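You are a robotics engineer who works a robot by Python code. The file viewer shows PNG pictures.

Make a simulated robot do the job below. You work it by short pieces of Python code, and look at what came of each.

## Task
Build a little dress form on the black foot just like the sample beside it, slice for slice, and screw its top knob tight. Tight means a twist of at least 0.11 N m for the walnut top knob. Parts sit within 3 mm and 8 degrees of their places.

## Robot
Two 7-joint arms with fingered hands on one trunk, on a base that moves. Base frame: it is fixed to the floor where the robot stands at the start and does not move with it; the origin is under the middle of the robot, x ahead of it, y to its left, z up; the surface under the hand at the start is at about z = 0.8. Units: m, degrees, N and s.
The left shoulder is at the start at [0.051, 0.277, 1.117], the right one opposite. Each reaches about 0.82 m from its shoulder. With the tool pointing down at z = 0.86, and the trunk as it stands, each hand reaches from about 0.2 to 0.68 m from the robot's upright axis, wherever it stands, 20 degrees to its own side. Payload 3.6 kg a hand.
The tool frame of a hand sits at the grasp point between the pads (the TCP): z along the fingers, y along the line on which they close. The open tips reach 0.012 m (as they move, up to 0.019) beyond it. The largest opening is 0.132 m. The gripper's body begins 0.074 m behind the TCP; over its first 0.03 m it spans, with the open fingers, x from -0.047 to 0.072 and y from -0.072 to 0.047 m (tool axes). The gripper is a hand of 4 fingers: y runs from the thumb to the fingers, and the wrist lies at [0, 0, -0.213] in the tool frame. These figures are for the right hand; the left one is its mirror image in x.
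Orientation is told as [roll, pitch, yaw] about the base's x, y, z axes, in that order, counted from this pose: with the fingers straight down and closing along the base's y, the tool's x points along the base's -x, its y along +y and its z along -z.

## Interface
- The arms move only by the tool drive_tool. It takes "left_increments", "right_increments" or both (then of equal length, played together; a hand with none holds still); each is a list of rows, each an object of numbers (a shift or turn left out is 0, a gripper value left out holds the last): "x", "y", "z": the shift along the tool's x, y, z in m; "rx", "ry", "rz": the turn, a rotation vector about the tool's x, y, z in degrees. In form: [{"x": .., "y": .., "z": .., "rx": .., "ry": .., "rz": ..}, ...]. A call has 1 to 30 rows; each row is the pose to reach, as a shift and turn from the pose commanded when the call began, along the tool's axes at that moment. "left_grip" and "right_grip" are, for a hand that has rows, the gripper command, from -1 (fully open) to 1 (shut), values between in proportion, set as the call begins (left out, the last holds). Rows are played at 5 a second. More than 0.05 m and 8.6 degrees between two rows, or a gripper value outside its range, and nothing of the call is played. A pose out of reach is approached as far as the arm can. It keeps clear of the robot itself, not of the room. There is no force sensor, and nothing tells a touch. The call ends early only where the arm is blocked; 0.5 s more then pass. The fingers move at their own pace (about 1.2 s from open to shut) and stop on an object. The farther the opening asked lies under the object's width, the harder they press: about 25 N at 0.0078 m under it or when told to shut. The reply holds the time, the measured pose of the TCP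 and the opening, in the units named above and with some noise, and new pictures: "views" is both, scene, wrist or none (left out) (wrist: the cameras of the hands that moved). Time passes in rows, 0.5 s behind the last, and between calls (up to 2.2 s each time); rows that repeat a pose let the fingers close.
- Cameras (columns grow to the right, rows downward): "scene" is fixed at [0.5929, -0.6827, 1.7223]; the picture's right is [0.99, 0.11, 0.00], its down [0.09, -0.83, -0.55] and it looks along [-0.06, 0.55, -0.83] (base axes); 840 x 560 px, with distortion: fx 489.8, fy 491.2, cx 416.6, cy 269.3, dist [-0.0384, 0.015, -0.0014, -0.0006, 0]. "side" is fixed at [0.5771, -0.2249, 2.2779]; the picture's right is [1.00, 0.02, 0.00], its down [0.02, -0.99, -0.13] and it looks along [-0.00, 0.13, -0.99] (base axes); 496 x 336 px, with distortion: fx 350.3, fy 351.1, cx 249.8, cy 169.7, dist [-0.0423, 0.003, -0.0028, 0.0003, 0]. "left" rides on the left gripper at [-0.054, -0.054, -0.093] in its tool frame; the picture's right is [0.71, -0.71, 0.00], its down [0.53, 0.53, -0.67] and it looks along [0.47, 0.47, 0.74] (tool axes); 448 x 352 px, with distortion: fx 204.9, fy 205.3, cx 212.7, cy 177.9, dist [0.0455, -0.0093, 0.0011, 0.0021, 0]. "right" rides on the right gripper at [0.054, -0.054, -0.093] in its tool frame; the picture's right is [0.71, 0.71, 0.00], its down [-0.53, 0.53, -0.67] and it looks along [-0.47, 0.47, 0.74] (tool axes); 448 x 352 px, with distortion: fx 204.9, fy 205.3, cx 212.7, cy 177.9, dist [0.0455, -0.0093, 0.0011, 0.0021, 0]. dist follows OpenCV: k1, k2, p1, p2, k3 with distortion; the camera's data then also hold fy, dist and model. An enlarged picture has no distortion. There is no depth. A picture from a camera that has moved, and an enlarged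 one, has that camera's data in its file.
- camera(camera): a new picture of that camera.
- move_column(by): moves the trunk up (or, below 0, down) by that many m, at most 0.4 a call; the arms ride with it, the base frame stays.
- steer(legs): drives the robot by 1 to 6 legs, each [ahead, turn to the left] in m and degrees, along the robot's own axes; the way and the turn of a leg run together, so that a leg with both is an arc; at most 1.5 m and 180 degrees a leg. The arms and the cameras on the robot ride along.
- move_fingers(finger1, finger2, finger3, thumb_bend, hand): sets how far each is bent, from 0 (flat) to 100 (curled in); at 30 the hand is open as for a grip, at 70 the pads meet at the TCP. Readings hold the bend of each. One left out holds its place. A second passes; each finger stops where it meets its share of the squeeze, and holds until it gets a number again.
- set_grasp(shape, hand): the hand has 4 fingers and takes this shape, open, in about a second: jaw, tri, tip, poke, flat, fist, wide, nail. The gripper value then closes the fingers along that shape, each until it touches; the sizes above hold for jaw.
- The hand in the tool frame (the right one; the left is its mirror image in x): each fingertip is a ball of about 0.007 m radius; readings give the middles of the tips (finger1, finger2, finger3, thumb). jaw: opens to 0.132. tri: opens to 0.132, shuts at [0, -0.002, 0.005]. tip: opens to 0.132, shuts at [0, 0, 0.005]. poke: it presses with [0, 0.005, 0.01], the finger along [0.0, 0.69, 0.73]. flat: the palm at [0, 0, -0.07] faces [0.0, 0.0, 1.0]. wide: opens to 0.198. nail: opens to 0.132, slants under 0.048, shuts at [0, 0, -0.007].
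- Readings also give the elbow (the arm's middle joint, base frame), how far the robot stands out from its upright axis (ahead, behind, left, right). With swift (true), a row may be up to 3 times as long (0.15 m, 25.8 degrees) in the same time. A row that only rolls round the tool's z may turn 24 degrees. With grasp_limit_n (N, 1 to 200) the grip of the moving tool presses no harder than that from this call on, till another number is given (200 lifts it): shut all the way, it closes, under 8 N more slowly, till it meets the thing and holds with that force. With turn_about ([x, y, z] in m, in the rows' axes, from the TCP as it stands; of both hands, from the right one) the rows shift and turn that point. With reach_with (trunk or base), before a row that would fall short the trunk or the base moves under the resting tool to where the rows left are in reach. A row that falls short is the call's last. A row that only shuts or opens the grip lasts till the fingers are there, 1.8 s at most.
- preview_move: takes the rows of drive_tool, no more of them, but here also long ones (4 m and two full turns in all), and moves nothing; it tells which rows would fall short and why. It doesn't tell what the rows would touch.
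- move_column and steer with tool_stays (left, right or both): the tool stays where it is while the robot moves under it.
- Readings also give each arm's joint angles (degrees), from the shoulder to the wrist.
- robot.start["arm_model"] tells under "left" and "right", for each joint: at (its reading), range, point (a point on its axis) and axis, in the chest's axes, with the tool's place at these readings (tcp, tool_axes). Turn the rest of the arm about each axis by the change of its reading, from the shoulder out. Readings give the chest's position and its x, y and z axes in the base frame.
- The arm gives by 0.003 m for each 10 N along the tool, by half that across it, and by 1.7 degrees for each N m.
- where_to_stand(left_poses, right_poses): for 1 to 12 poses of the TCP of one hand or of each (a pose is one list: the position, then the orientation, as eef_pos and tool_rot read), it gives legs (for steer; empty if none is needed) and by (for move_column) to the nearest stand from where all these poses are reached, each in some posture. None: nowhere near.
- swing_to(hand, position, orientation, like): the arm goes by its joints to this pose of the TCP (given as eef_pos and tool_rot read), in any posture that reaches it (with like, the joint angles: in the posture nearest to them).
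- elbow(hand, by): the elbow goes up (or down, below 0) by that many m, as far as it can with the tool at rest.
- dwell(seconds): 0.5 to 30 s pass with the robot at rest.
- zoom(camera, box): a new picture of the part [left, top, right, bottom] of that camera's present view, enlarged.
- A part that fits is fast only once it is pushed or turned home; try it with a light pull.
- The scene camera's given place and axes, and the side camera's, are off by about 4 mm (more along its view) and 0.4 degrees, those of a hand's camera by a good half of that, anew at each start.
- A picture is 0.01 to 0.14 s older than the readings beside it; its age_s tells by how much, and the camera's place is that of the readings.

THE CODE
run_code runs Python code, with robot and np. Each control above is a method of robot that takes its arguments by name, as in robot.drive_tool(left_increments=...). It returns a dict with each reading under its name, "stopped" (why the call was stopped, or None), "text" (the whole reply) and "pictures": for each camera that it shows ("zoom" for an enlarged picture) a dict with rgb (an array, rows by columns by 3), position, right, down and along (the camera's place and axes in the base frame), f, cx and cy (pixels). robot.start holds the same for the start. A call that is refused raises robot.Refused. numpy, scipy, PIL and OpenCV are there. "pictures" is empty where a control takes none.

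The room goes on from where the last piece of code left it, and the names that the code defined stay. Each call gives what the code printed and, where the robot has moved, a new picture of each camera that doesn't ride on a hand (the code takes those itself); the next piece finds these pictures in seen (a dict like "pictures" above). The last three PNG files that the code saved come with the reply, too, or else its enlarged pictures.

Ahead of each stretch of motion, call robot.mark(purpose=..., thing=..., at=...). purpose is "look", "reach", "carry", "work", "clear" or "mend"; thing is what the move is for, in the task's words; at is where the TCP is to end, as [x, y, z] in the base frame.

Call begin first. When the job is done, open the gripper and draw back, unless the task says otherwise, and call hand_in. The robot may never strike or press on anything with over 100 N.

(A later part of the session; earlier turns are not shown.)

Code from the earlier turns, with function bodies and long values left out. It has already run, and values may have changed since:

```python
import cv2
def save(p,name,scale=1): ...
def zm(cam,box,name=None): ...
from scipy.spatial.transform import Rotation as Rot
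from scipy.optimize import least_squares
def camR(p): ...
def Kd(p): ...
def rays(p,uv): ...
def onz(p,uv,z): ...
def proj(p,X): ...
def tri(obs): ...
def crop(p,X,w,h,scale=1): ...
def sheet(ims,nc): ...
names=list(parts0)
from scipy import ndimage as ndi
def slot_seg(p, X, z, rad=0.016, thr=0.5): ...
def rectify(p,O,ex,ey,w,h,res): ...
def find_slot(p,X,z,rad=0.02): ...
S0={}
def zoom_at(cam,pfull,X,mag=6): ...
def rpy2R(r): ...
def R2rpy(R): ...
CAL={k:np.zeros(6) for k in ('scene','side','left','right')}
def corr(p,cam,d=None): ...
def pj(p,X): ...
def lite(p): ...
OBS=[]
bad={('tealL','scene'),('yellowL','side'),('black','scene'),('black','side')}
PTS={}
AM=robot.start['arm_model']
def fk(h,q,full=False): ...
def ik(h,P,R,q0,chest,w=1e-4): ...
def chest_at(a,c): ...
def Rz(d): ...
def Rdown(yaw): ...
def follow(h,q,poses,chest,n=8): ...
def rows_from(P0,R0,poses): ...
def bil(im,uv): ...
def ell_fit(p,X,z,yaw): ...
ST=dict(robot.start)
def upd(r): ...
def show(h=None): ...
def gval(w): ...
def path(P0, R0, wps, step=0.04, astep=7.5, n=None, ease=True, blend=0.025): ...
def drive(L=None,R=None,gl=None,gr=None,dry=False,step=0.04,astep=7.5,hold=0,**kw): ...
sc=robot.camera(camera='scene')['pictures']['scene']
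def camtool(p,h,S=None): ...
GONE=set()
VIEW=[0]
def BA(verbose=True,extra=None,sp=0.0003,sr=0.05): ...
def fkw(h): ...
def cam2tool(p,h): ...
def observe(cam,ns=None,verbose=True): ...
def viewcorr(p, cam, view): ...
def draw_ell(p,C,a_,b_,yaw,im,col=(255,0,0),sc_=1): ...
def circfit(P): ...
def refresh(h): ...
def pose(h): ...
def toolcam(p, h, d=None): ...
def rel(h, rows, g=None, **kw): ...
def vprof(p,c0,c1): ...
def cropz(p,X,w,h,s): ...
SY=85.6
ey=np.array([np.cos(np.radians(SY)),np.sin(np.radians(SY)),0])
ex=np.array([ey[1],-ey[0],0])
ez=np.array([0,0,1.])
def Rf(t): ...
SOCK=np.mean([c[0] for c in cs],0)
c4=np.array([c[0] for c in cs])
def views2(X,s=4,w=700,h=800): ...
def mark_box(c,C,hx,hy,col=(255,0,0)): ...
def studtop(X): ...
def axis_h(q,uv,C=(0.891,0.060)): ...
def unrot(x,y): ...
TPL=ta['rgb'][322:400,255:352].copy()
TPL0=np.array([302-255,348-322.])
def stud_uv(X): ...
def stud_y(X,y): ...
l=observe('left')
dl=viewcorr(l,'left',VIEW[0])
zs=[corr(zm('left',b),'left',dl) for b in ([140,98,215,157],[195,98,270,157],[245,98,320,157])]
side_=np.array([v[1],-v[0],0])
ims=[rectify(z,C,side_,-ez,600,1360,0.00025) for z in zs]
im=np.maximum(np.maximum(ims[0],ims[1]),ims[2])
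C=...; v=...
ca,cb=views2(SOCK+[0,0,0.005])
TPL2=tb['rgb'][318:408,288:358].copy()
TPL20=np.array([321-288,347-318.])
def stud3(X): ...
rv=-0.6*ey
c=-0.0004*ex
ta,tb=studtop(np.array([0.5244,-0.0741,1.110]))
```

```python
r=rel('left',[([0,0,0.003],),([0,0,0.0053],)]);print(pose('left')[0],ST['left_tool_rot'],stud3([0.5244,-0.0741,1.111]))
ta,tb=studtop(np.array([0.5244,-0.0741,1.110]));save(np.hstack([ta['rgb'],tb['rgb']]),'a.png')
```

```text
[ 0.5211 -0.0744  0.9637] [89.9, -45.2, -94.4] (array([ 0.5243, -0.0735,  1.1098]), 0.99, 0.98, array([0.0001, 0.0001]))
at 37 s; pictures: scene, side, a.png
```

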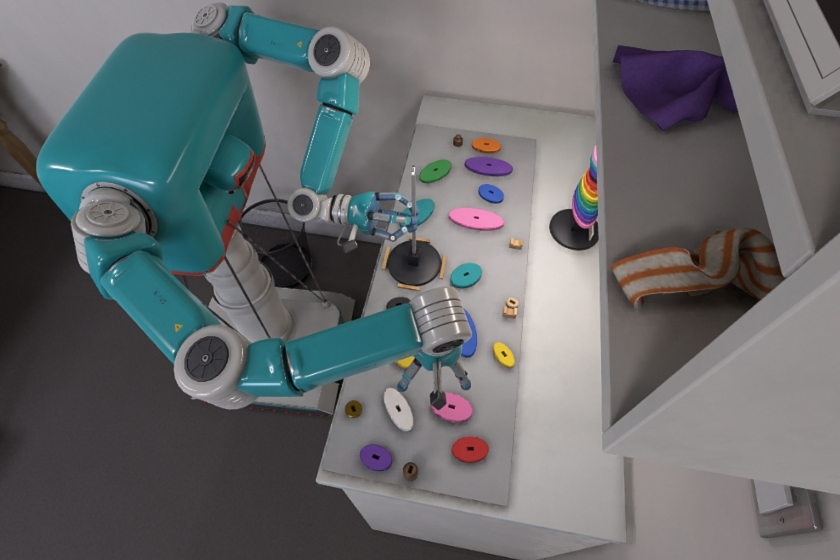

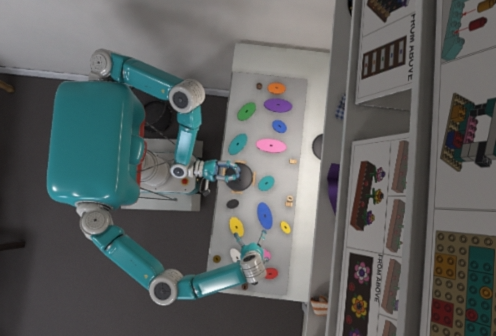

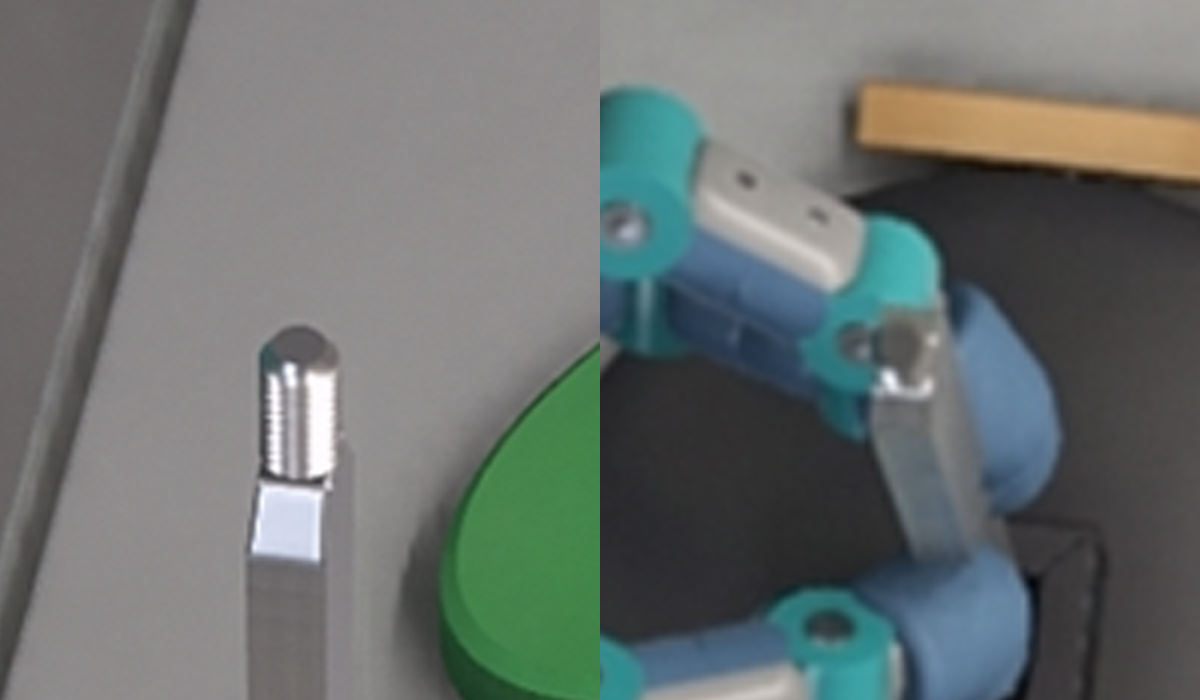

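```python
ROD=np.array([0.5243,-0.0735,1.1098])
YAW={n:np.mean([s[1] for s,cam in zip(S0[n],('scene','side')) if (n,cam) not in bad] or [19.4]) for n in names[:-1]}
print({k:round(v,1) for k,v in YAW.items()})
order=['spacer','pinkL','purpleL','blueL','tealL','green','yellowL','orange','red','black','purpleS','blueS','tealS','pinkS','white','yellowS','beech','brass']
HAND={n:('left' if PTS[n][1]>0 else 'right') for n in order}
qseed={'left':np.array([90.7,52.1,-48.9,110.8,-72.6,110.6,-7.5]),'right':np.array([87.5,52.9,-48.2,80.8,91.9,-115.2,-42.4])}
def marg(h,q):
    rg=np.array(AM[h]['range']);return np.minimum(q-rg[:,0],rg[:,1]-q).min()
for a,c in ((0.16,0.08),):
    ch=chest_at(a,c)
    for h in ('left','right'):
        for z in (1.17,1.04):
            q,e=ik(h,[ROD[0],ROD[1],z],Rdown(0),qseed[h],ch);print(a,c,h,z,q.round(0),round(e,4),(ch[1]@fk(h,q,True)[2][3]+ch[0]).round(2))
    for n in order:
        h=HAND[n];q,e=ik(h,PTS[n],Rdown(0),qseed[h],ch);sh=ch[1]@fk(h,q,True)[2][1]+ch[0]
        print(n,h,PTS[n].round(3),q.round(0),round(e,4),'d %.3f'%np.linalg.norm(PTS[n]+[0,0,0.213]-sh),'turn %.0f'%((SY-YAW[n]+90)%180-90))
```

```text
{'pinkL': np.float64(-5.9), 'purpleL': np.float64(-4.9), 'blueL': np.float64(-73.0), 'tealL': np.float64(52.8), 'green': np.float64(46.7), 'yellowL': np.float64(-63.4), 'orange': np.float64(-3.5), 'red': np.float64(7.6), 'black': np.float64(19.4), 'purpleS': np.float64(-13.9), 'blueS': np.float64(-33.8), 'tealS': np.float64(39.4), 'pinkS': np.float64(-10.9), 'white': np.float64(-55.4), 'yellowS': np.float64(-54.4), 'beech': np.float64(-29.1), 'brass': np.float64(-58.4), 'spacer': np.float64(75.0)}
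0.16 0.08 left 1.17 [110.  14. -57.  79. -77. 107.   1.] 0.0 [0.5  0.2  1.29]
0.16 0.08 left 1.04 [ 96.  12. -64.  88. -89.  98.   5.] 0.0 [0.52 0.21 1.21]
0.16 0.08 right 1.17 [  99.   37.  -50.  104.  108. -111.    3.] 0.0 [ 0.51 -0.34  1.27]
0.16 0.08 right 1.04 [  81.   34.  -55.  113.   91. -106.    4.] 0.0 [ 0.51 -0.35  1.17]
spacer right [ 0.563 -0.518  0.849] [ 41.  86. -58.  95.  88. -68. -71.] 0.0 d 0.447 turn 11
pinkL left [0.658 0.063 0.821] [  73.   22.  -76.   71. -105.   80.  -27.] 0.0 d 0.521 turn -88
purpleL left [0.684 0.24  0.821] [  65.   44.  -71.   79. -103.   78.  -43.] 0.0 d 0.501 turn -89
blueL right [ 0.638 -0.233  0.821] [ 56.  46. -61.  92.  69. -85. -36.] 0.0 d 0.459 turn -21
tealL left [0.516 0.066 0.821] [  65.   29.  -77.  107. -115.   86.   -0.] 0.0 d 0.405 turn 33
green left [0.55  0.209 0.821] [  58.   52.  -72.  113. -112.   81.  -18.] 0.0 d 0.381 turn 39
yellowL right [ 0.522 -0.283  0.821] [ 43.  63. -59. 120.  65. -83. -27.] 0.0 d 0.351 turn -31
orange left [0.677 0.316 0.821] [  61.   54.  -69.   81. -102.   76.  -51.] 0.0 d 0.494 turn 89
red right [ 0.665 -0.467  0.821] [ 50.  64. -56.  73.  80. -77. -73.] 0.0 d 0.518 turn 78
black right [ 0.503 -0.188  0.821] [ 47.  47. -63. 121.  60. -92. -13.] 0.0 d 0.346 turn 66
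purpleS right [ 0.499 -0.497  0.821] [ 39.  93. -68. 109.  84. -56. -61.] 0.0 d 0.396 turn -81
blueS left [0.692 0.147 0.821] [  70.   31.  -73.   71. -104.   79.  -37.] 0.0 d 0.524 turn -61
tealS right [ 0.641 -0.098  0.821] [ 64.  27. -66.  81.  66. -87. -27.] 0.0 d 0.494 turn 46
pinkS right [ 0.627 -0.394  0.821] [ 48.  65. -57.  91.  76. -77. -56.] 0.0 d 0.462 turn -84
white right [ 0.529 -0.407  0.821] [ 39.  80. -60. 113.  75. -69. -46.] 0.0 d 0.379 turn -39
yellowS right [ 0.724 -0.278  0.821] [ 63.  41. -62.  65.  73. -81. -56.] 0.0 d 0.538 turn -40
beech right [ 0.741 -0.158  0.821] [ 70.  24. -65.  51.  72. -81. -51.] 0.0 d 0.567 turn -65
brass right [ 0.445 -0.415  0.818] [ 37.  92. -69. 128.  69. -58. -38.] 0.0 d 0.315 turn -36
at 37 s; pictures: none, as the robot has not moved
```

```python
PL,RL=pose('left')
Rt=Rdown(-50.9);rvv=Rot.from_matrix(Rt@RL.T).as_rotvec()
def Rf(t): return Rot.from_rotvec(rvv*t).as_matrix()@RL
Lw=[(PL-0.023*ex,RL,0.012),(PL-0.022*ex+0.07*ey,Rf(0.12)),(np.array([0.513,0.075,0.90]),Rt)]
Rw=[(np.array([0.43,-0.505,0.885]),Rdown(30))]
drive(Lw,Rw,dry=True)
for P,R in path(PL,RL,Lw)[:8]:
    tips=[P+R@np.array(t) for t in ([0.05,0,0.005],[0,0.05,0.005],[-0.05,0,0.005],[0,-0.05,0.005])]
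    print(np.round([np.linalg.norm((t-ROD)[:2]) for t in tips],3))
```

```text
16 rows: ['every row is in reach']
[0.034 0.035 0.037 0.037]
[0.038 0.038 0.04  0.04 ]
[0.06  0.059 0.024 0.027]
[0.097 0.095 0.027 0.035]
[0.113 0.11  0.04  0.049]
[0.121 0.116 0.046 0.057]
[0.129 0.123 0.052 0.065]
[0.137 0.13  0.059 0.073]
at 37 s; pictures: scene, side
```

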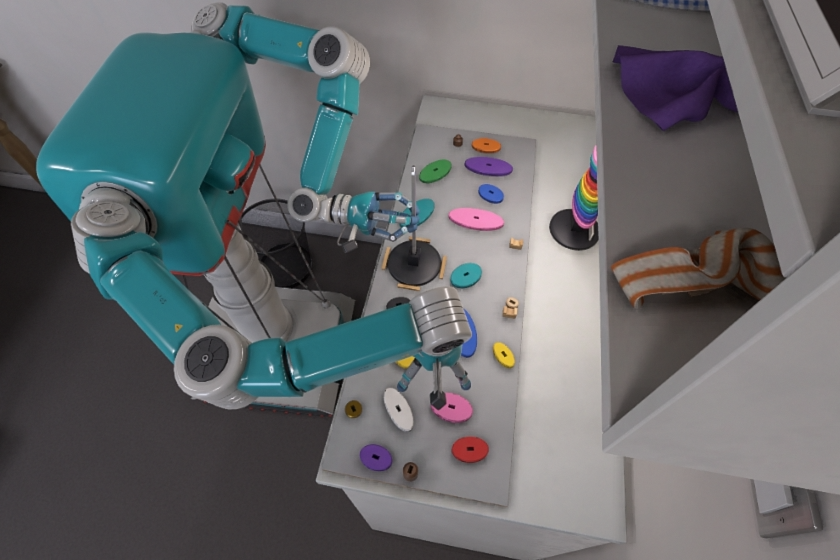

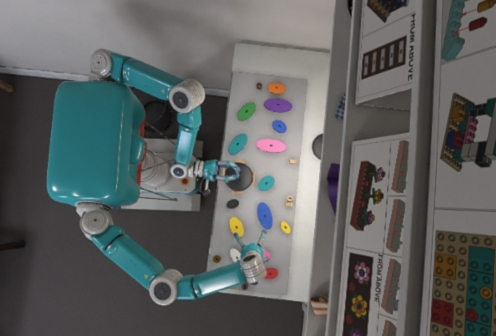

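```python
robot.mark(purpose='clear',thing='rod',at=[0.513,0.085,0.90])
r=rel('left',[([0,0,0],)],g=gval(0.10),grasp_limit_n=10);show('left');print(stud3(ROD))
PL,RL=pose('left')
Lw=[(PL-0.024*ex,RL,0.012),(PL-0.023*ex+0.075*ey,Rf(0.12)),(np.array([0.513,0.085,0.90]),Rt)]
r=drive(Lw,Rw,gr=gval(0.06));show()
robot.mark(purpose='reach',thing='walnut spacer',at=[0.563,-0.518,0.845])
r=upd(robot.move_column(by=0.085));show()
r=upd(robot.steer(legs=[[0.143,0]]));show();print(ST['chest axes'])
l=observe('left');rr=observe('right');vr=VIEW[0];s=BA(sp=0.0005,sr=0.08)
print(stud3(ROD))
save(np.hstack([l['rgb'],rr['rgb']]),'l.png',2)
pb=corr(zoom_at('right',corr(rr,'right'),PTS['spacer']-[0,0,0.015],4),'right',viewcorr(rr,'right',vr));save(pb,'b.png',2)
```

```text
left [0.5216, -0.0741, 0.9647] [89.8, -45.2, -94.6] w 0.0952 jaw bend [40.0, 40.0, 40.0, 42.0] q [108.1, 4.0, -110.6, 98.0, -163.2, 101.4, -2.1]
t 42.5 stopped None base [0.0166, -0.0023, 0.2] chest [0.028, 0.0004, 1.0964]
(array([ 0.5248, -0.0739,  1.1099]), 0.99, 0.88, array([0.0001, 0.0001]))
left [0.5138, 0.0854, 0.9003] [0.2, -0.2, -50.5] w 0.0952 jaw bend [40.0, 40.0, 40.0, 42.0] q [106.8, 35.7, -100.7, 84.9, -69.0, 69.5, -76.7]
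right [0.4293, -0.5052, 0.8834] [-0.2, -0.1, 30.1] w 0.0604 jaw bend [52.0, 52.0, 52.0, 52.0] q [54.6, 93.9, -58.2, 100.6, 96.8, -79.5, -99.4]
t 46.1 stopped None base [0.0166, -0.0023, 0.2] chest [0.0263, -0.0003, 1.0966]
left [0.5119, 0.0856, 0.9834] [0.3, -0.2, -50.5] w 0.0952 jaw bend [40.0, 40.0, 40.0, 42.0] q [93.4, 34.7, -83.8, 82.9, -81.9, 81.3, -74.8]
right [0.4317, -0.5065, 0.9684] [-0.2, 0.0, 30.1] w 0.0604 jaw bend [52.0, 52.0, 52.0, 52.0] q [38.3, 86.6, -36.5, 97.9, 90.1, -88.7, -99.5]
t 47.7 stopped None base [0.0166, -0.0023, 0.2] chest [0.0201, 0.0002, 1.1819]
left [0.6557, 0.0837, 0.9857] [0.4, -0.3, -50.7] w 0.0952 jaw bend [40.0, 40.0, 40.0, 42.0] q [93.6, 34.8, -83.8, 82.9, -81.8, 81.4, -74.8]
right [0.5724, -0.5054, 0.9694] [-0.2, -0.1, 30.1] w 0.0604 jaw bend [52.0, 52.0, 52.0, 52.0] q [38.5, 86.7, -36.5, 98.0, 90.2, -88.7, -99.5]
t 49.5 stopped None base [0.1601, -0.0037, -0.1] chest [0.1631, 0.0003, 1.1809]
[[0.9998, -0.0001, -0.0189], [0.0001, 1.0, 0.0], [0.0189, 0.0, 0.9998]]
left pinkL [ 2.14 -1.03] yaw -6.3 size 12.85 6.86
left purpleL [ 2.22 -2.06] yaw -5.4 size 12.92 6.98
left tealL [ 3.07 -0.99] yaw 53.0 size 12.79 6.85
left green [ 2.89 -1.72] yaw 46.5 size 12.85 6.85
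left orange [ 2.39 -2.35] yaw -3.5 size 12.91 7.02
left blueS [ 2.05 -1.46] yaw -33.9 size 12.85 6.92
right blueL [0.42 0.7 ] yaw -72.5 size 13.17 7.08
right purpleS [0.46 0.35] yaw -13.9 size 12.91 6.88
right tealS [0.56 0.98] yaw 39.4 size 13.17 7.05
right pinkS [0.5  0.54] yaw -10.8 size 13.00 6.94
right white [0.35 0.37] yaw -55.5 size 12.89 6.88
right beech [0.59 0.84] yaw -28.8 size 12.99 7.29
right spacer [0.39 0.44] yaw 74.9 size 12.96 6.90
rms 0.2 ztop 0.8205 +- 0.0004
scene [-1.74  3.03  1.8 ] [ 0.356 -0.232 -0.384] sd [1.87 1.42 1.44]
side [ 0.41  0.21 -0.68] [0.419 0.066 0.179] sd [3.56 3.22 1.74]
left [ 0.06 -1.39  1.37] [-0.147  0.028 -0.222] sd [0.46 0.44 0.42]
right [-0.02  1.03  3.08] [-0.028  0.071 -0.127] sd [0.47 0.45 0.6 ]
view noise 0.32 0.036
(array([ 0.5254, -0.074 ,  1.1087]), 0.98, 0.87, array([0.0001, 0.0001]))
at 50 s; pictures: scene, side, l.png, b.png
```

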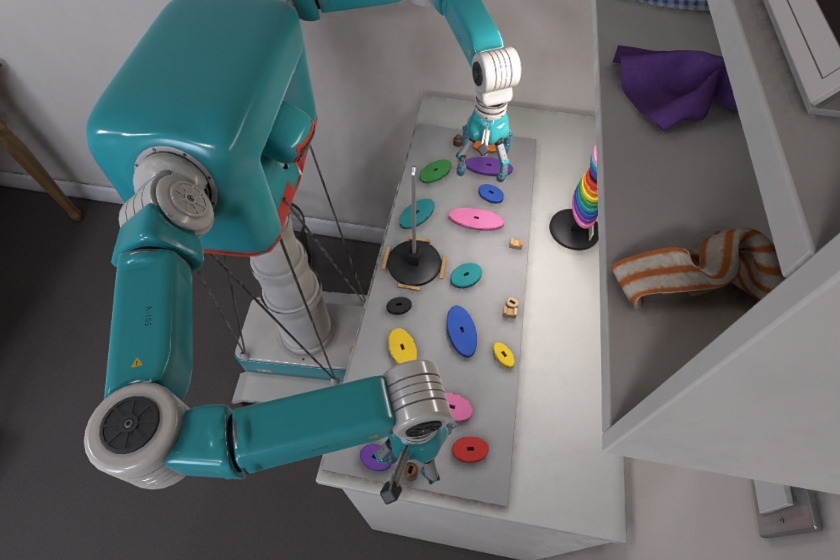

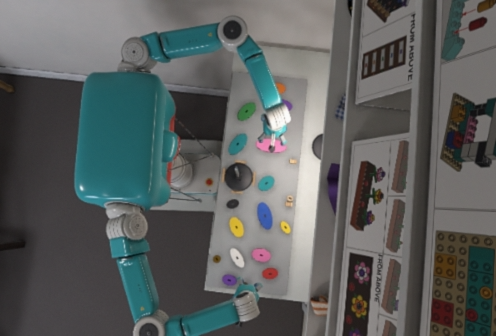

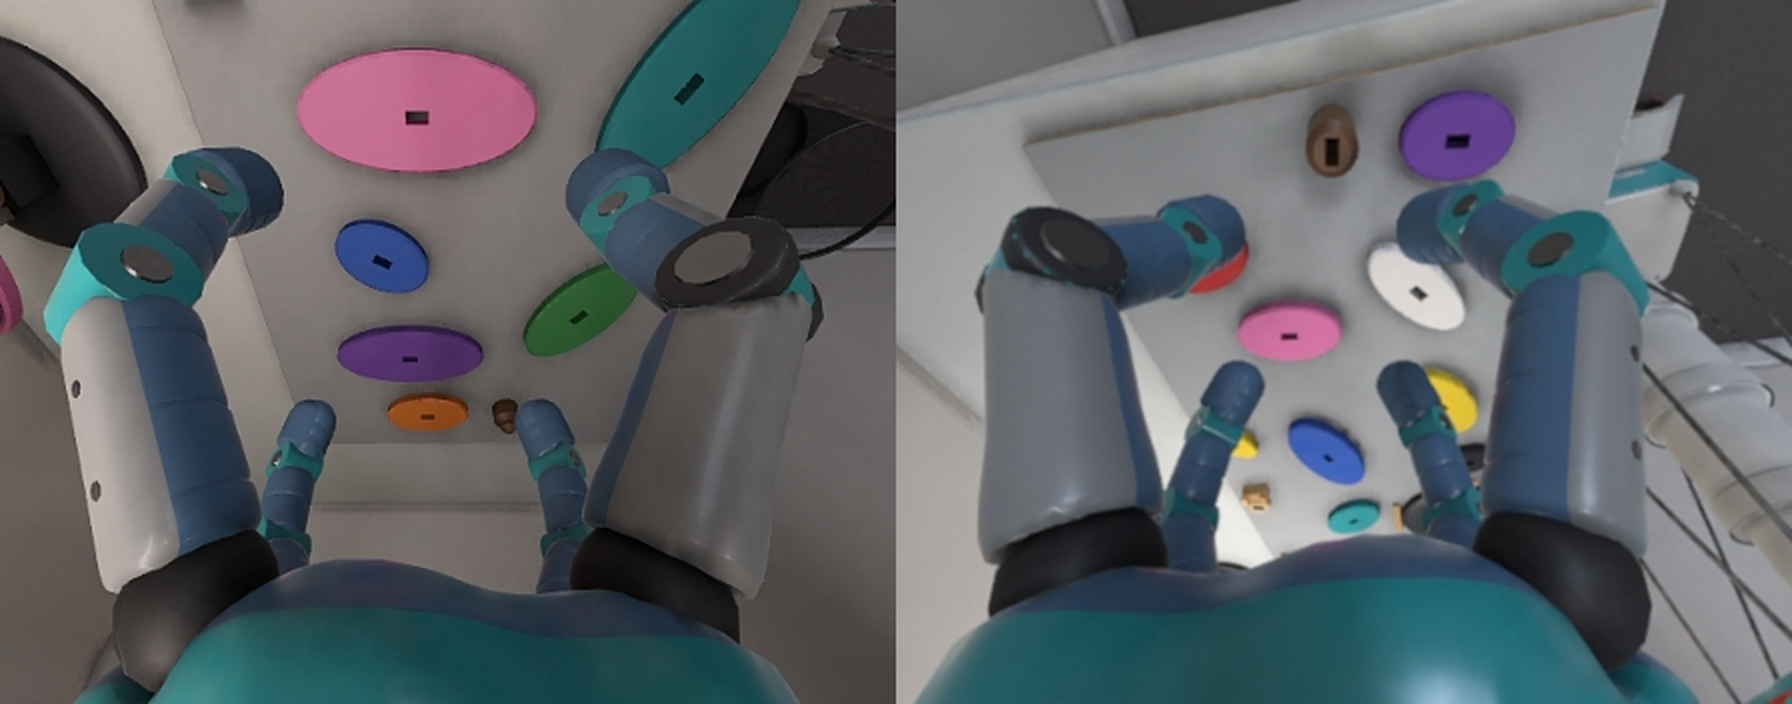

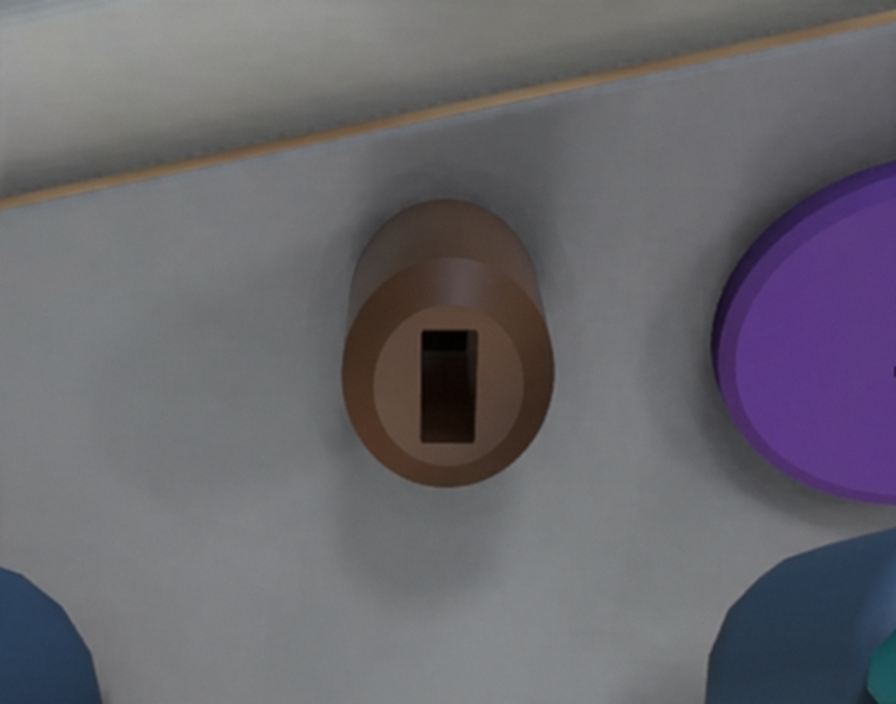

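```python
X=PTS['spacer'];print(X)
v=rays(pb,(445/2,198/2))[0];o=pb['position']
ts=np.linspace(0.2,0.3,2001);Q=o+ts[:,None]*v;i=np.argmax(np.linalg.norm(Q[:,:2]-X[:2],axis=1)<0.013);print('wall ends at z',Q[i,2],'mat',PTS['pinkL'][2]-0.012)
print('dia',np.linalg.norm(np.diff(onz(pb,np.array([(343,372),(554,372)])/2,X[2]-0.0037),axis=0)))
def fixpose(p,h):
    # camera pose from the averaged tool pose
    P,R=pose(h);q=toolcam(p,h,np.zeros(6));q['position']=P+R@q['position']
    q['right'],q['down'],q['along']=camR(q)@R.T
    return q
def observe(cam,ns=None,verbose=True):
    fx=(lambda p:fixpose(p,cam)) if cam in('left','right') else (lambda p:p)
    pf=fx(robot.camera(camera=cam)['pictures'][cam]);pc=corr(pf,cam);H,W=pf['rgb'].shape[:2];VIEW[0]+=1;got=[]
    for n in (ns or names[:-1]):
        if n in GONE: continue
        X=PTS[n];v=X-pc['position'];d=np.linalg.norm(v)
        if v@pc['along']<0.55*d or -v[2]/d<0.38: continue
        u,w=proj(pc,X)[0]
        if not(12<u<W-12 and 10<w<(H-10 if cam in('scene','side') else 275)): continue
        p=fx(zoom_at(cam,pc,X,float(np.clip(d/0.045,2.5,6))));s=find_slot(corr(p,cam),X,X[2])
        if s is None or abs(s[2]-13.0)>0.4 or abs(s[3]-7.0)>0.3 or np.linalg.norm(s[0]-X)>0.012: continue
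        q=lite(p);q['view']=VIEW[0]
        OBS.append((n,cam,q,proj(corr(p,cam),s[0])[0],max(0.4,p['f']*0.00006/d)));got.append((n,((s[0]-X)*1000)[:2].round(1).tolist()))
    if verbose: print(cam,got)
    return pf
```

```text
[ 0.5638 -0.5173  0.8485]
wall ends at z 0.8126585316543101 mat 0.8085197580330434
dia 0.025596734424706055
at 50 s; pictures: none, as the robot has not moved
```

```python
def refine_slot(q,C,ang,L=0.013,W=0.007):
    a=np.radians(ang);e1=np.array([np.cos(a),np.sin(a),0]);e2=np.array([-e1[1],e1[0],0]);res=0.00004
    im=rectify(q,C,e1,e2,451,301,res).astype(float).max(2);im=ndi.gaussian_filter(im,1.5)
    def edge(prof,c,sg):
        g=np.gradient(prof)*sg;lo=int(c-14);i=lo+np.argmax(g[lo:lo+29]);w=np.clip(g[i-4:i+5]-0.4*g[i],0,None);return (w*np.arange(i-4,i+5)).sum()/(w.sum()+1e-9)
    hl,hw=L/2/res,W/2/res
    x0=edge(im[95:206].mean(0),225-hl,-1);x1=edge(im[95:206].mean(0),225+hl,1)
    ys=[(edge(im[:,c-40:c+40].mean(1),150-hw,-1),edge(im[:,c-40:c+40].mean(1),150+hw,1)) for c in (135,315)]
    ys=np.array(ys);da=np.degrees(np.arctan2(ys[1].mean()-ys[0].mean(),180))
    return np.array(C)+e1*((x0+x1)/2-225)*res+e2*(ys.mean()-150)*res,ang+da,(x1-x0)*res*1000,(ys[:,1]-ys[:,0]).mean()*res*1000
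def slot_tool(h,z,img=None):
    pf=toolcam(robot.camera(camera=h)['pictures'][h],h)
    p=zoom_at(h,pf,[0,0,z],4.5);q=toolcam(p,h)
    if img: save(p,img,2)
    s=find_slot(q,[0,0,z],z,rad=0.016)
    if s is None: return None
    C,an,L,W=refine_slot(q,s[0],s[1],s[2]/1000,s[3]/1000)
    zs=q['position'][2]+(z-q['position'][2])*(20.0/(L+W))
    return dict(C=C,ang=an,L=round(L,2),W=round(W,2),zsize=round(zs,4),q=q)
def pr(s): print(None if s is None else {k:v for k,v in s.items() if k!='q'})
X=PTS['spacer'];Pg=np.array([X[0],X[1],0.8415])
robot.mark(purpose='reach',thing='walnut spacer',at=list(map(float,Pg)))
r=drive(R=[(Pg+[0,0,0.04],Rdown(29.8)),(Pg,Rdown(29.8),0.02)]);show('right');print(pose('right')[0])
s0=slot_tool('right',pose('right')[0][2]-X[2],'a.png');pr(s0)
r=rel('right',[([0,0,0],)],g=1,grasp_limit_n=10);show('right');print(ST['right_fingertips'])
s1=slot_tool('right',pose('right')[0][2]-X[2],'b.png');pr(s1)
```

```text
right [0.5641, -0.5185, 0.8399] [0.1, 0.2, 29.7] w 0.0604 jaw bend [52.0, 52.0, 52.0, 52.0] q [28.9, 78.5, -41.6, 91.8, 80.8, -75.6, -102.3]
t 51.1 stopped None base [0.1597, -0.0037, -0.1] chest [0.1632, 0.0002, 1.1808]
[ 0.5642 -0.5183  0.8406]
{'C': array([-0.0001, -0.    , -0.0079]), 'ang': np.float64(-44.85245709785759), 'L': np.float64(12.64), 'W': np.float64(6.7), 'zsize': np.float64(-0.0051)}
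right [0.564, -0.5185, 0.8398] [0.1, 0.2, 29.7] w 0.0234 jaw bend [64.0, 64.0, 64.0, 62.0] q [28.9, 78.5, -41.6, 91.9, 80.8, -75.6, -102.3]
t 53.2 stopped None base [0.1597, -0.0037, -0.1] chest [0.1633, 0.0003, 1.1808]
[[0.0164, 0.0004, 0.0049], [0.0002, 0.0157, 0.005], [-0.0167, -0.0002, 0.0051], [-0.0001, -0.0186, 0.0037]]
{'C': array([-0.0001, -0.0016, -0.008 ]), 'ang': np.float64(-44.77966913981387), 'L': np.float64(12.92), 'W': np.float64(6.76), 'zsize': np.float64(-0.0066)}
at 53 s; pictures: scene, side, a.png, b.png
```

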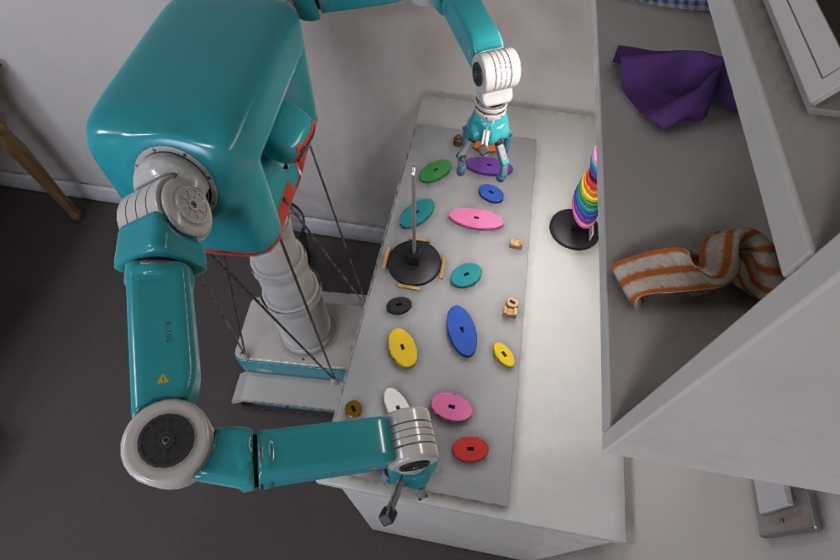

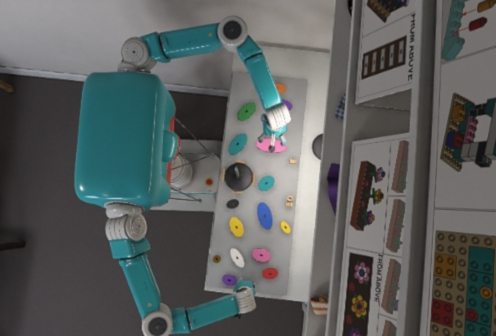

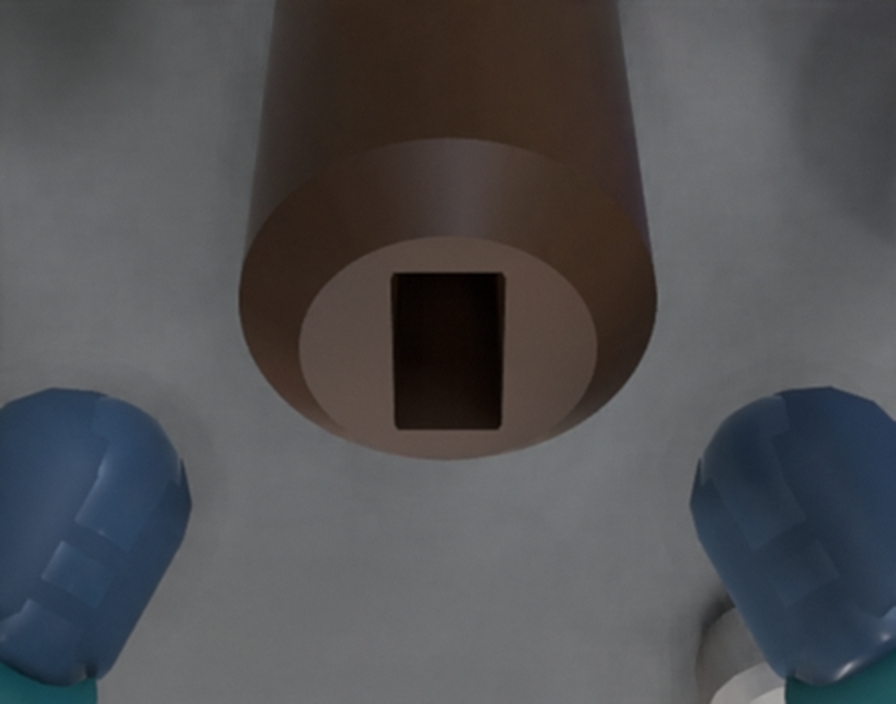

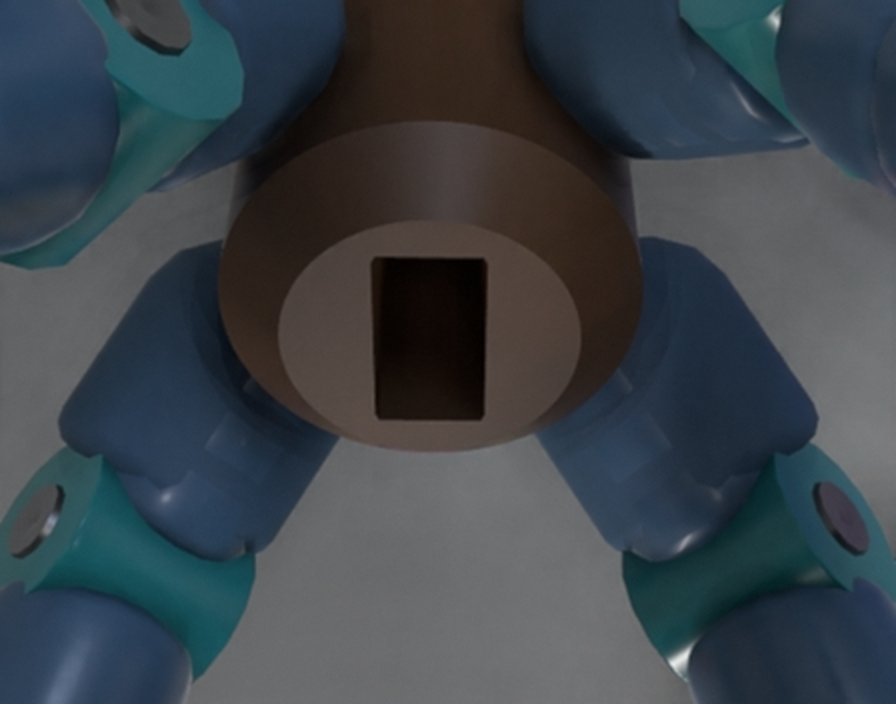

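```python
GONE.add('spacer')
ROD=stud3(ROD)[0];print(ROD)
Rp=Rdown(SY+s1['ang']);C=s1['C'].copy();C[2]=0
Ph=ROD-Rp@C+[0,0,0.032+0.026]
Rw=[(Pg+[0,0,0.04],Rdown(30),0.025),(np.array([0.535,-0.19,Ph[2]-0.015]),Rp),(Ph,Rp,0.035)]
drive(R=Rw,dry=True)
robot.mark(purpose='carry',thing='walnut spacer',at=[float(Ph[0]),float(Ph[1]),1.055])
r=drive(R=Rw);show('right');print(pose('right')[0],Ph)
s2=slot_tool('right',-0.008);pr(s2)
rr=observe('right');vr=VIEW[0]
zt=zm('right',[160,85,266,213]);save(zt,'a.png',3)
pt=corr(zoom_at('scene',corr(sc,'scene'),ROD+[0,0,0.03],6),'scene');save(pt,'b.png',1.5)
```

```text
[ 0.5254 -0.074   1.1087]
17 rows: ['every row is in reach']
right [0.5242, -0.0721, 1.1677] [0.1, 0.0, 40.9] w 0.0234 jaw bend [64.0, 64.0, 64.0, 62.0] q [104.3, 41.8, -62.1, 103.4, 112.5, -101.1, -42.8]
t 57.1 stopped None base [0.1597, -0.0037, -0.1] chest [0.1634, 0.0003, 1.1807]
[ 0.5237 -0.0713  1.1674] [ 0.5243 -0.0729  1.1667]
{'C': array([-0.0005, -0.0012, -0.008 ]), 'ang': np.float64(-44.79240631617185), 'L': np.float64(12.83), 'W': np.float64(6.78), 'zsize': np.float64(-0.0063)}
right [('pinkL', [0.1, -0.3]), ('tealL', [-0.1, -0.4]), ('tealS', [0.3, -0.4])]
at 57 s; pictures: scene, side, a.png, b.png
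```

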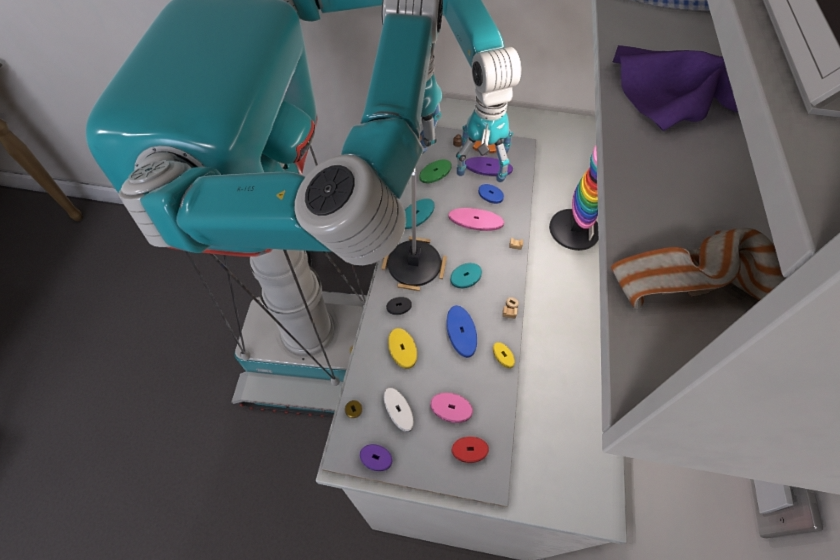

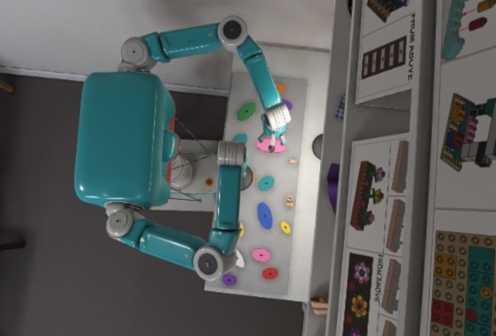

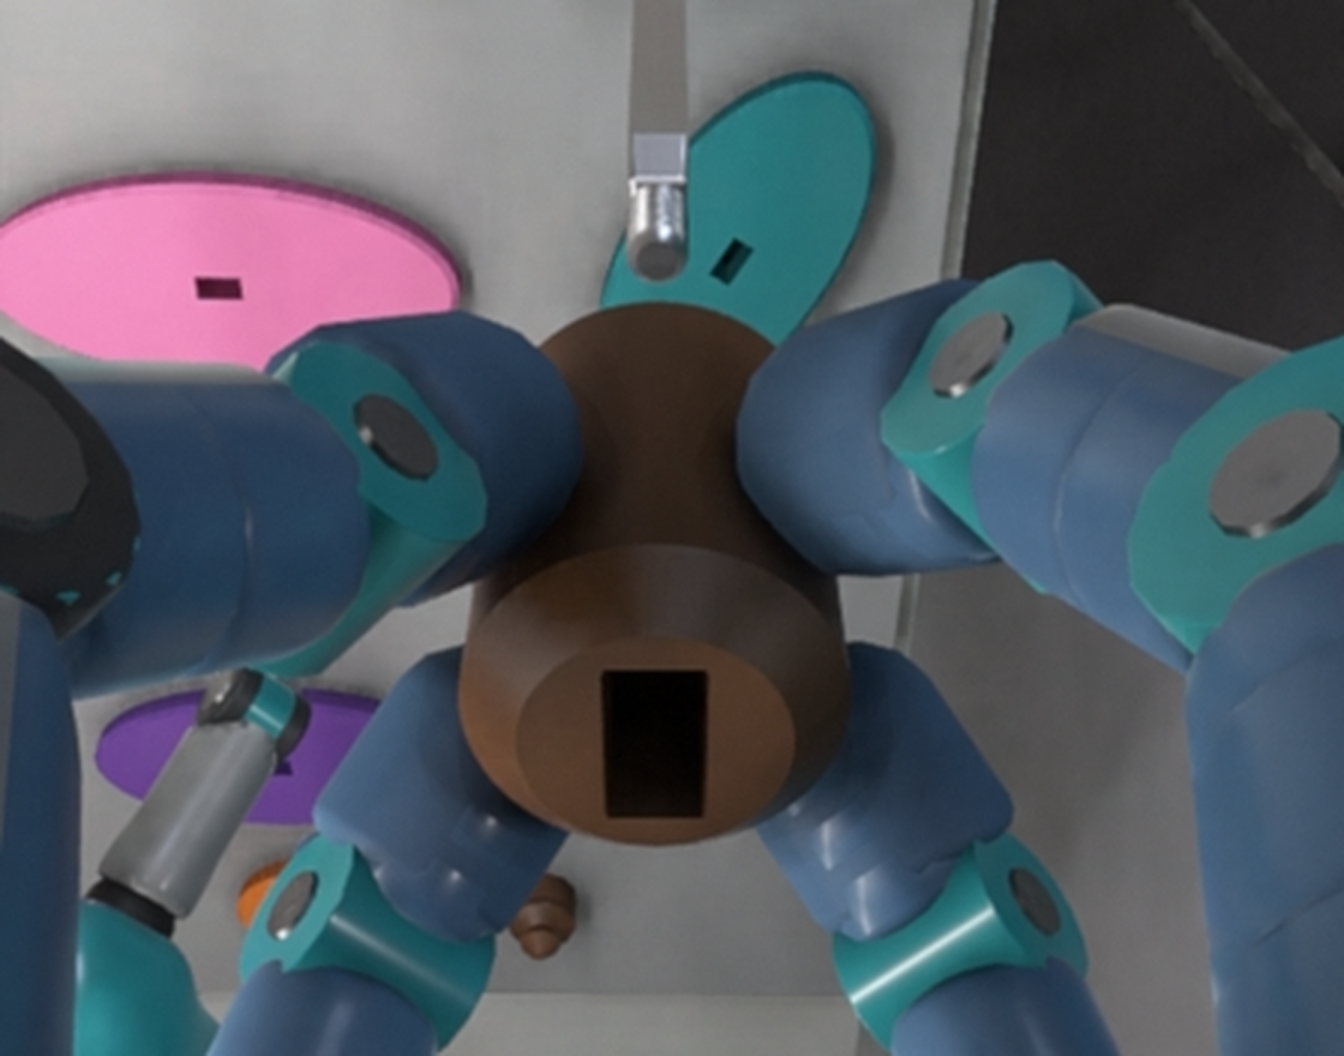

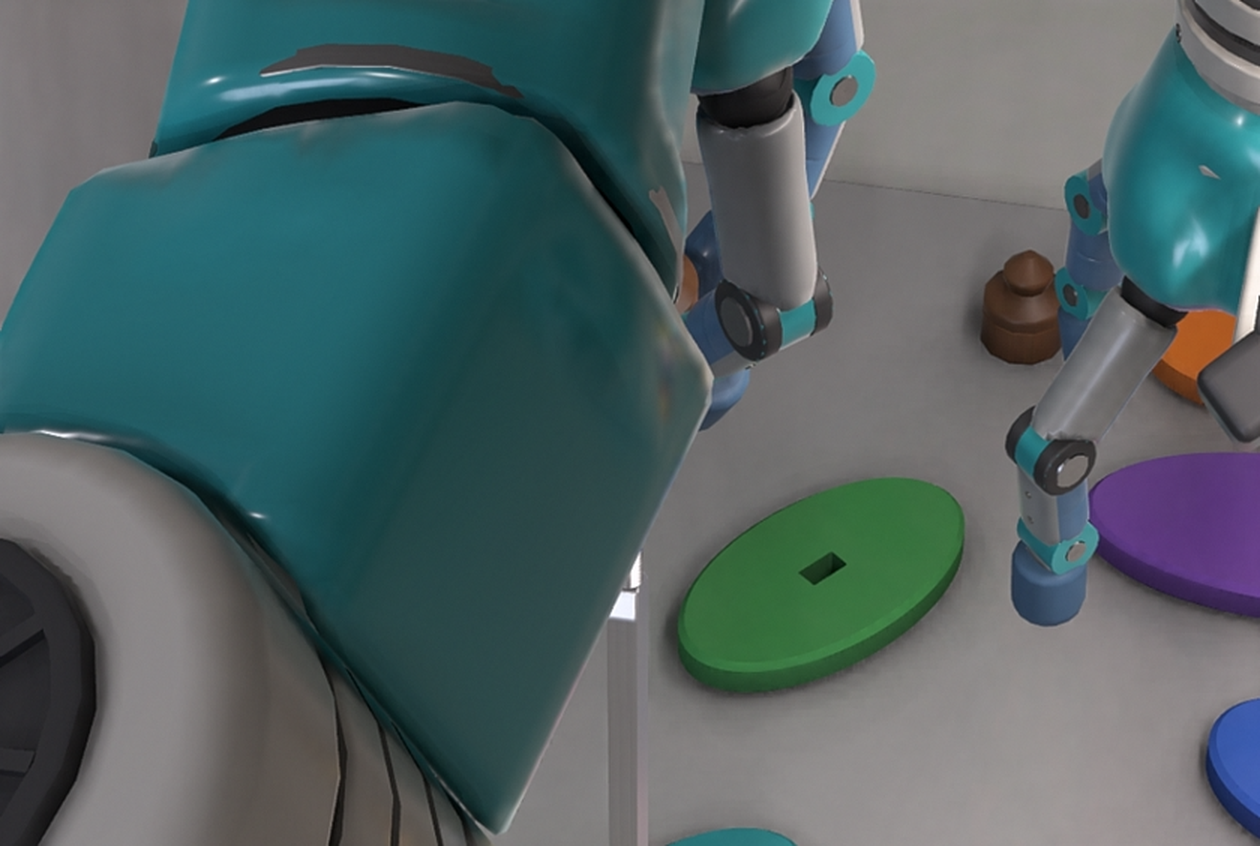

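```python
q=toolcam(zt,'right');P,R=pose('right')
def px(uv,s): return (np.array(uv,float)+0.5)/s-0.5
zst=P[2]-ROD[2]
St=onz(q,px((657,260),3),zst)[0];print('stud in tool',St,'pred',R.T@(ROD-P))
arc=onz(q,px([(541,345),(600,311),(658,302),(720,314),(775,345)],3),-0.008+0.036)
cb_=least_squares(lambda c:np.linalg.norm(arc[:,:2]-c,axis=1)-0.0128,[0,0]).x;print('bottom',cb_,'top',s2['C'])
arc=onz(q,px([(520,590),(590,553),(657,544),(730,556),(800,598),(461,690),(849,690)],3),-0.008+0.004)
ct_=least_squares(lambda c:np.linalg.norm(arc[:,:2]-c[:2],axis=1)-c[2],[0,0,0.013]).x;print('upper rim',ct_)
dr=viewcorr(rr,'right',vr);qw=corr(fixpose(zt,'right'),'right',dr);print('stud by landmarks',onz(qw,px((657,260),3),ROD[2]),ROD,(dr-CAL['right'])*1000)
print('world offset stud-bottom',(R@(St-np.r_[cb_,zst]))*1000)
```

```text
stud in tool [ 0.0008 -0.0028  0.0587] pred [ 0.0005 -0.0032  0.0587]
bottom [-0.0002 -0.0014] top [-0.0005 -0.0012 -0.008 ]
upper rim [-0.0004 -0.0013  0.0129]
stud by landmarks [[ 0.5249 -0.0737  1.1087]] [ 0.5254 -0.074   1.1087] [ 0.0603 -0.0568  0.4143  0.6414  0.392  -1.0976]
world offset stud-bottom [ 0.129  -1.6383 -0.0026]
at 57 s; pictures: none, as the robot has not moved
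```

```python
c=np.array([0.00013,-0.0016,0])
r=rel('right',[(c+[0,0,-0.012],),(c+[0,0,-0.023],),(c+[0,0,-0.030],),(c+[0,0,-0.038],),(c+[0,0,-0.048],)]);print(pose('right')[0])
s3=slot_tool('right',-0.008,'a.png');pr(s3)
if s3 is not None and np.linalg.norm(s3['C']-s2['C'])<0.0008:
    dz=1.052-pose('right')[0][2]
    r=rel('right',[([0,0,dz*t],) for t in (0.25,0.55,0.85,1)]);print(pose('right')[0])
zt=zm('right',[150,105,280,207]);save(zt,'b.png',2)
save(robot.camera(camera='right')['pictures']['right'],'c.png',2)
```

```text
[ 0.5239 -0.0739  1.1189]
Traceback (most recent call last):
  File "code50", line 3, in <module>
    s3=slot_tool('right',-0.008,'a.png');pr(s3)
  File "code47", line 17, in slot_tool
    C,an,L,W=refine_slot(q,s[0],s[1],s[2]/1000,s[3]/1000)
             ~~~~~~~~~~~^^^^^^^^^^^^^^^^^^^^^^^^^^^^^^^^^
  File "code47", line 7, in refine_slot
    x0=edge(im[95:206].mean(0),225-hl,-1);x1=edge(im[95:206].mean(0),225+hl,1)
                                             ~~~~^^^^^^^^^^^^^^^^^^^^^^^^^^^^^
  File "code47", line 5, in edge
    g=np.gradient(prof)*sg;lo=int(c-14);i=lo+np.argmax(g[lo:lo+29]);w=np.clip(g[i-4:i+5]-0.4*g[i],0,None);return (w*np.arange(i-4,i+5)).sum()/(w.sum()+1e-9)
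                                             ~~~~~~~~~^^^^^^^^^^^^^
ValueError: attempt to get argmax of an empty sequence
at 59 s; pictures: scene, side, a.png
```

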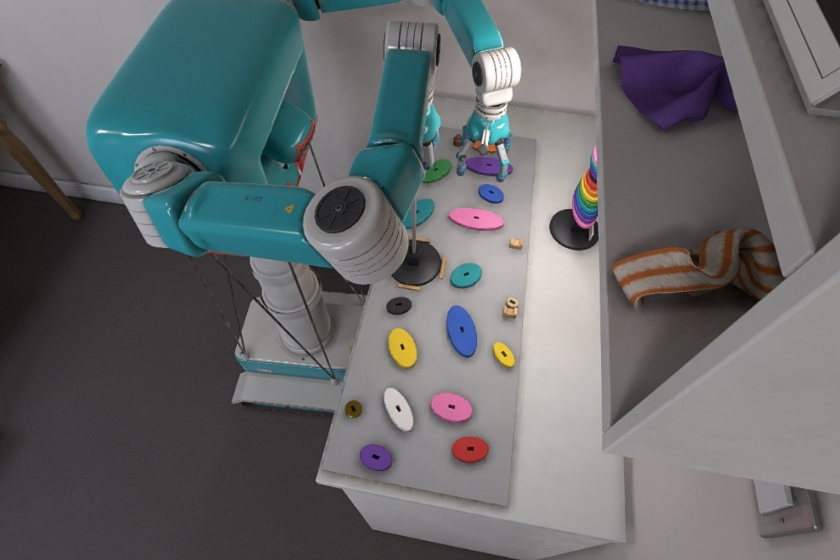

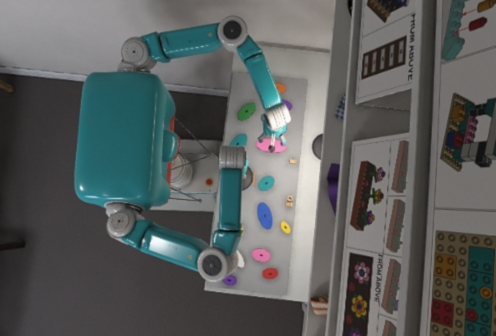

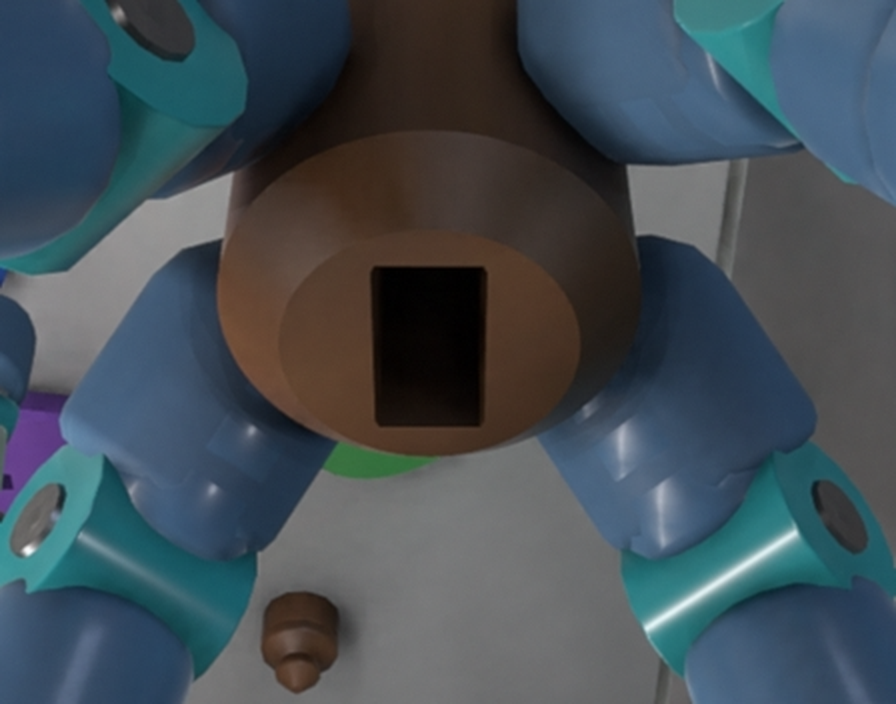

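```python
def slot_tool(h,z,img=None,prior=None):
    pf=toolcam(robot.camera(camera=h)['pictures'][h],h)
    p=zoom_at(h,pf,[0,0,z],4.5);q=toolcam(p,h)
    if img: save(p,img,2)
    im,g=slot_seg(q,[0,0,z],z,0.018);gr=ndi.gaussian_filter(im.astype(float).max(2),1.5);gy,gx=np.gradient(np.log(gr+12))
    best=None;t=np.linspace(-0.8,0.8,15)
    cx,cy=np.meshgrid(np.arange(-70,71,2),np.arange(-70,71,2));cx=cx.ravel()[:,None]+180;cy=cy.ravel()[:,None]+180
    for an in ([prior] if prior is not None else [-45,45]):
      for a in an+np.arange(-8,8.1,2):
        e1=np.array([np.cos(np.radians(a)),np.sin(np.radians(a))]);e2=np.array([-e1[1],e1[0]]);sc_=[]
        for nrm,off,tan,hl in ((e1,63.5,e2,33.5),(-e1,63.5,e2,33.5),(e2,33.5,e1,63.5),(-e2,33.5,e1,63.5)):
            pts=nrm*off+t[:,None]*hl*tan;ix=np.rint(cx+pts[:,0]).astype(int);iy=np.rint(cy+pts[:,1]).astype(int)
            sc_.append(np.sqrt(np.clip((gx[iy,ix]*nrm[0]+gy[iy,ix]*nrm[1]).mean(1),0,None)))
        S=np.sum(sc_,0);i=np.argmax(S)
        if best is None or S[i]>best[0]: best=(S[i],a,(cx[i,0]-180)*1e-4,(cy[i,0]-180)*1e-4)
    C,an,L,W=refine_slot(q,[best[2],best[3],z],best[1],0.0127,0.0067)
    C,an,L,W=refine_slot(q,C,an,0.0127,0.0067)
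    zs=q['position'][2]+(z-q['position'][2])*(19.4/(L+W))
    return dict(C=C,ang=round(float(an),2),L=round(float(L),2),W=round(float(W),2),zsize=round(float(zs),4),q=q)
s3=slot_tool('right',-0.008);pr(s3)
dz=1.052-pose('right')[0][2]
r=rel('right',[([0,0,dz*t],) for t in (0.25,0.55,0.85,1)]);print(pose('right')[0])
save(robot.camera(camera='right')['pictures']['right'],'b.png',2)
robot.mark(purpose='clear',thing='walnut spacer',at=[0.524,-0.074,1.052])
r=rel('right',[([0,0,0],)],g=gval(0.09));show('right')
save(robot.camera(camera='right')['pictures']['right'],'c.png',2)
pt=corr(zoom_at('scene',corr(sc,'scene'),SOCK+[0,0,0.02],6),'scene');save(pt,'a.png')
```

```text
{'C': array([-0.0006, -0.0011, -0.008 ]), 'ang': -44.74, 'L': 12.81, 'W': 6.78, 'zsize': -0.0088}
[ 0.5243 -0.0742  1.0515]
right [0.5249, -0.075, 1.0509] [0.2, -0.1, 40.9] w 0.0886 jaw bend [43.0, 43.0, 43.0, 44.0] q [93.2, 40.9, -69.5, 112.3, 100.1, -91.5, -39.9]
t 62.0 stopped None base [0.1597, -0.0037, -0.1] chest [0.1634, 0.0003, 1.1811]
at 62 s; pictures: scene, side, b.png, c.png, a.png
```

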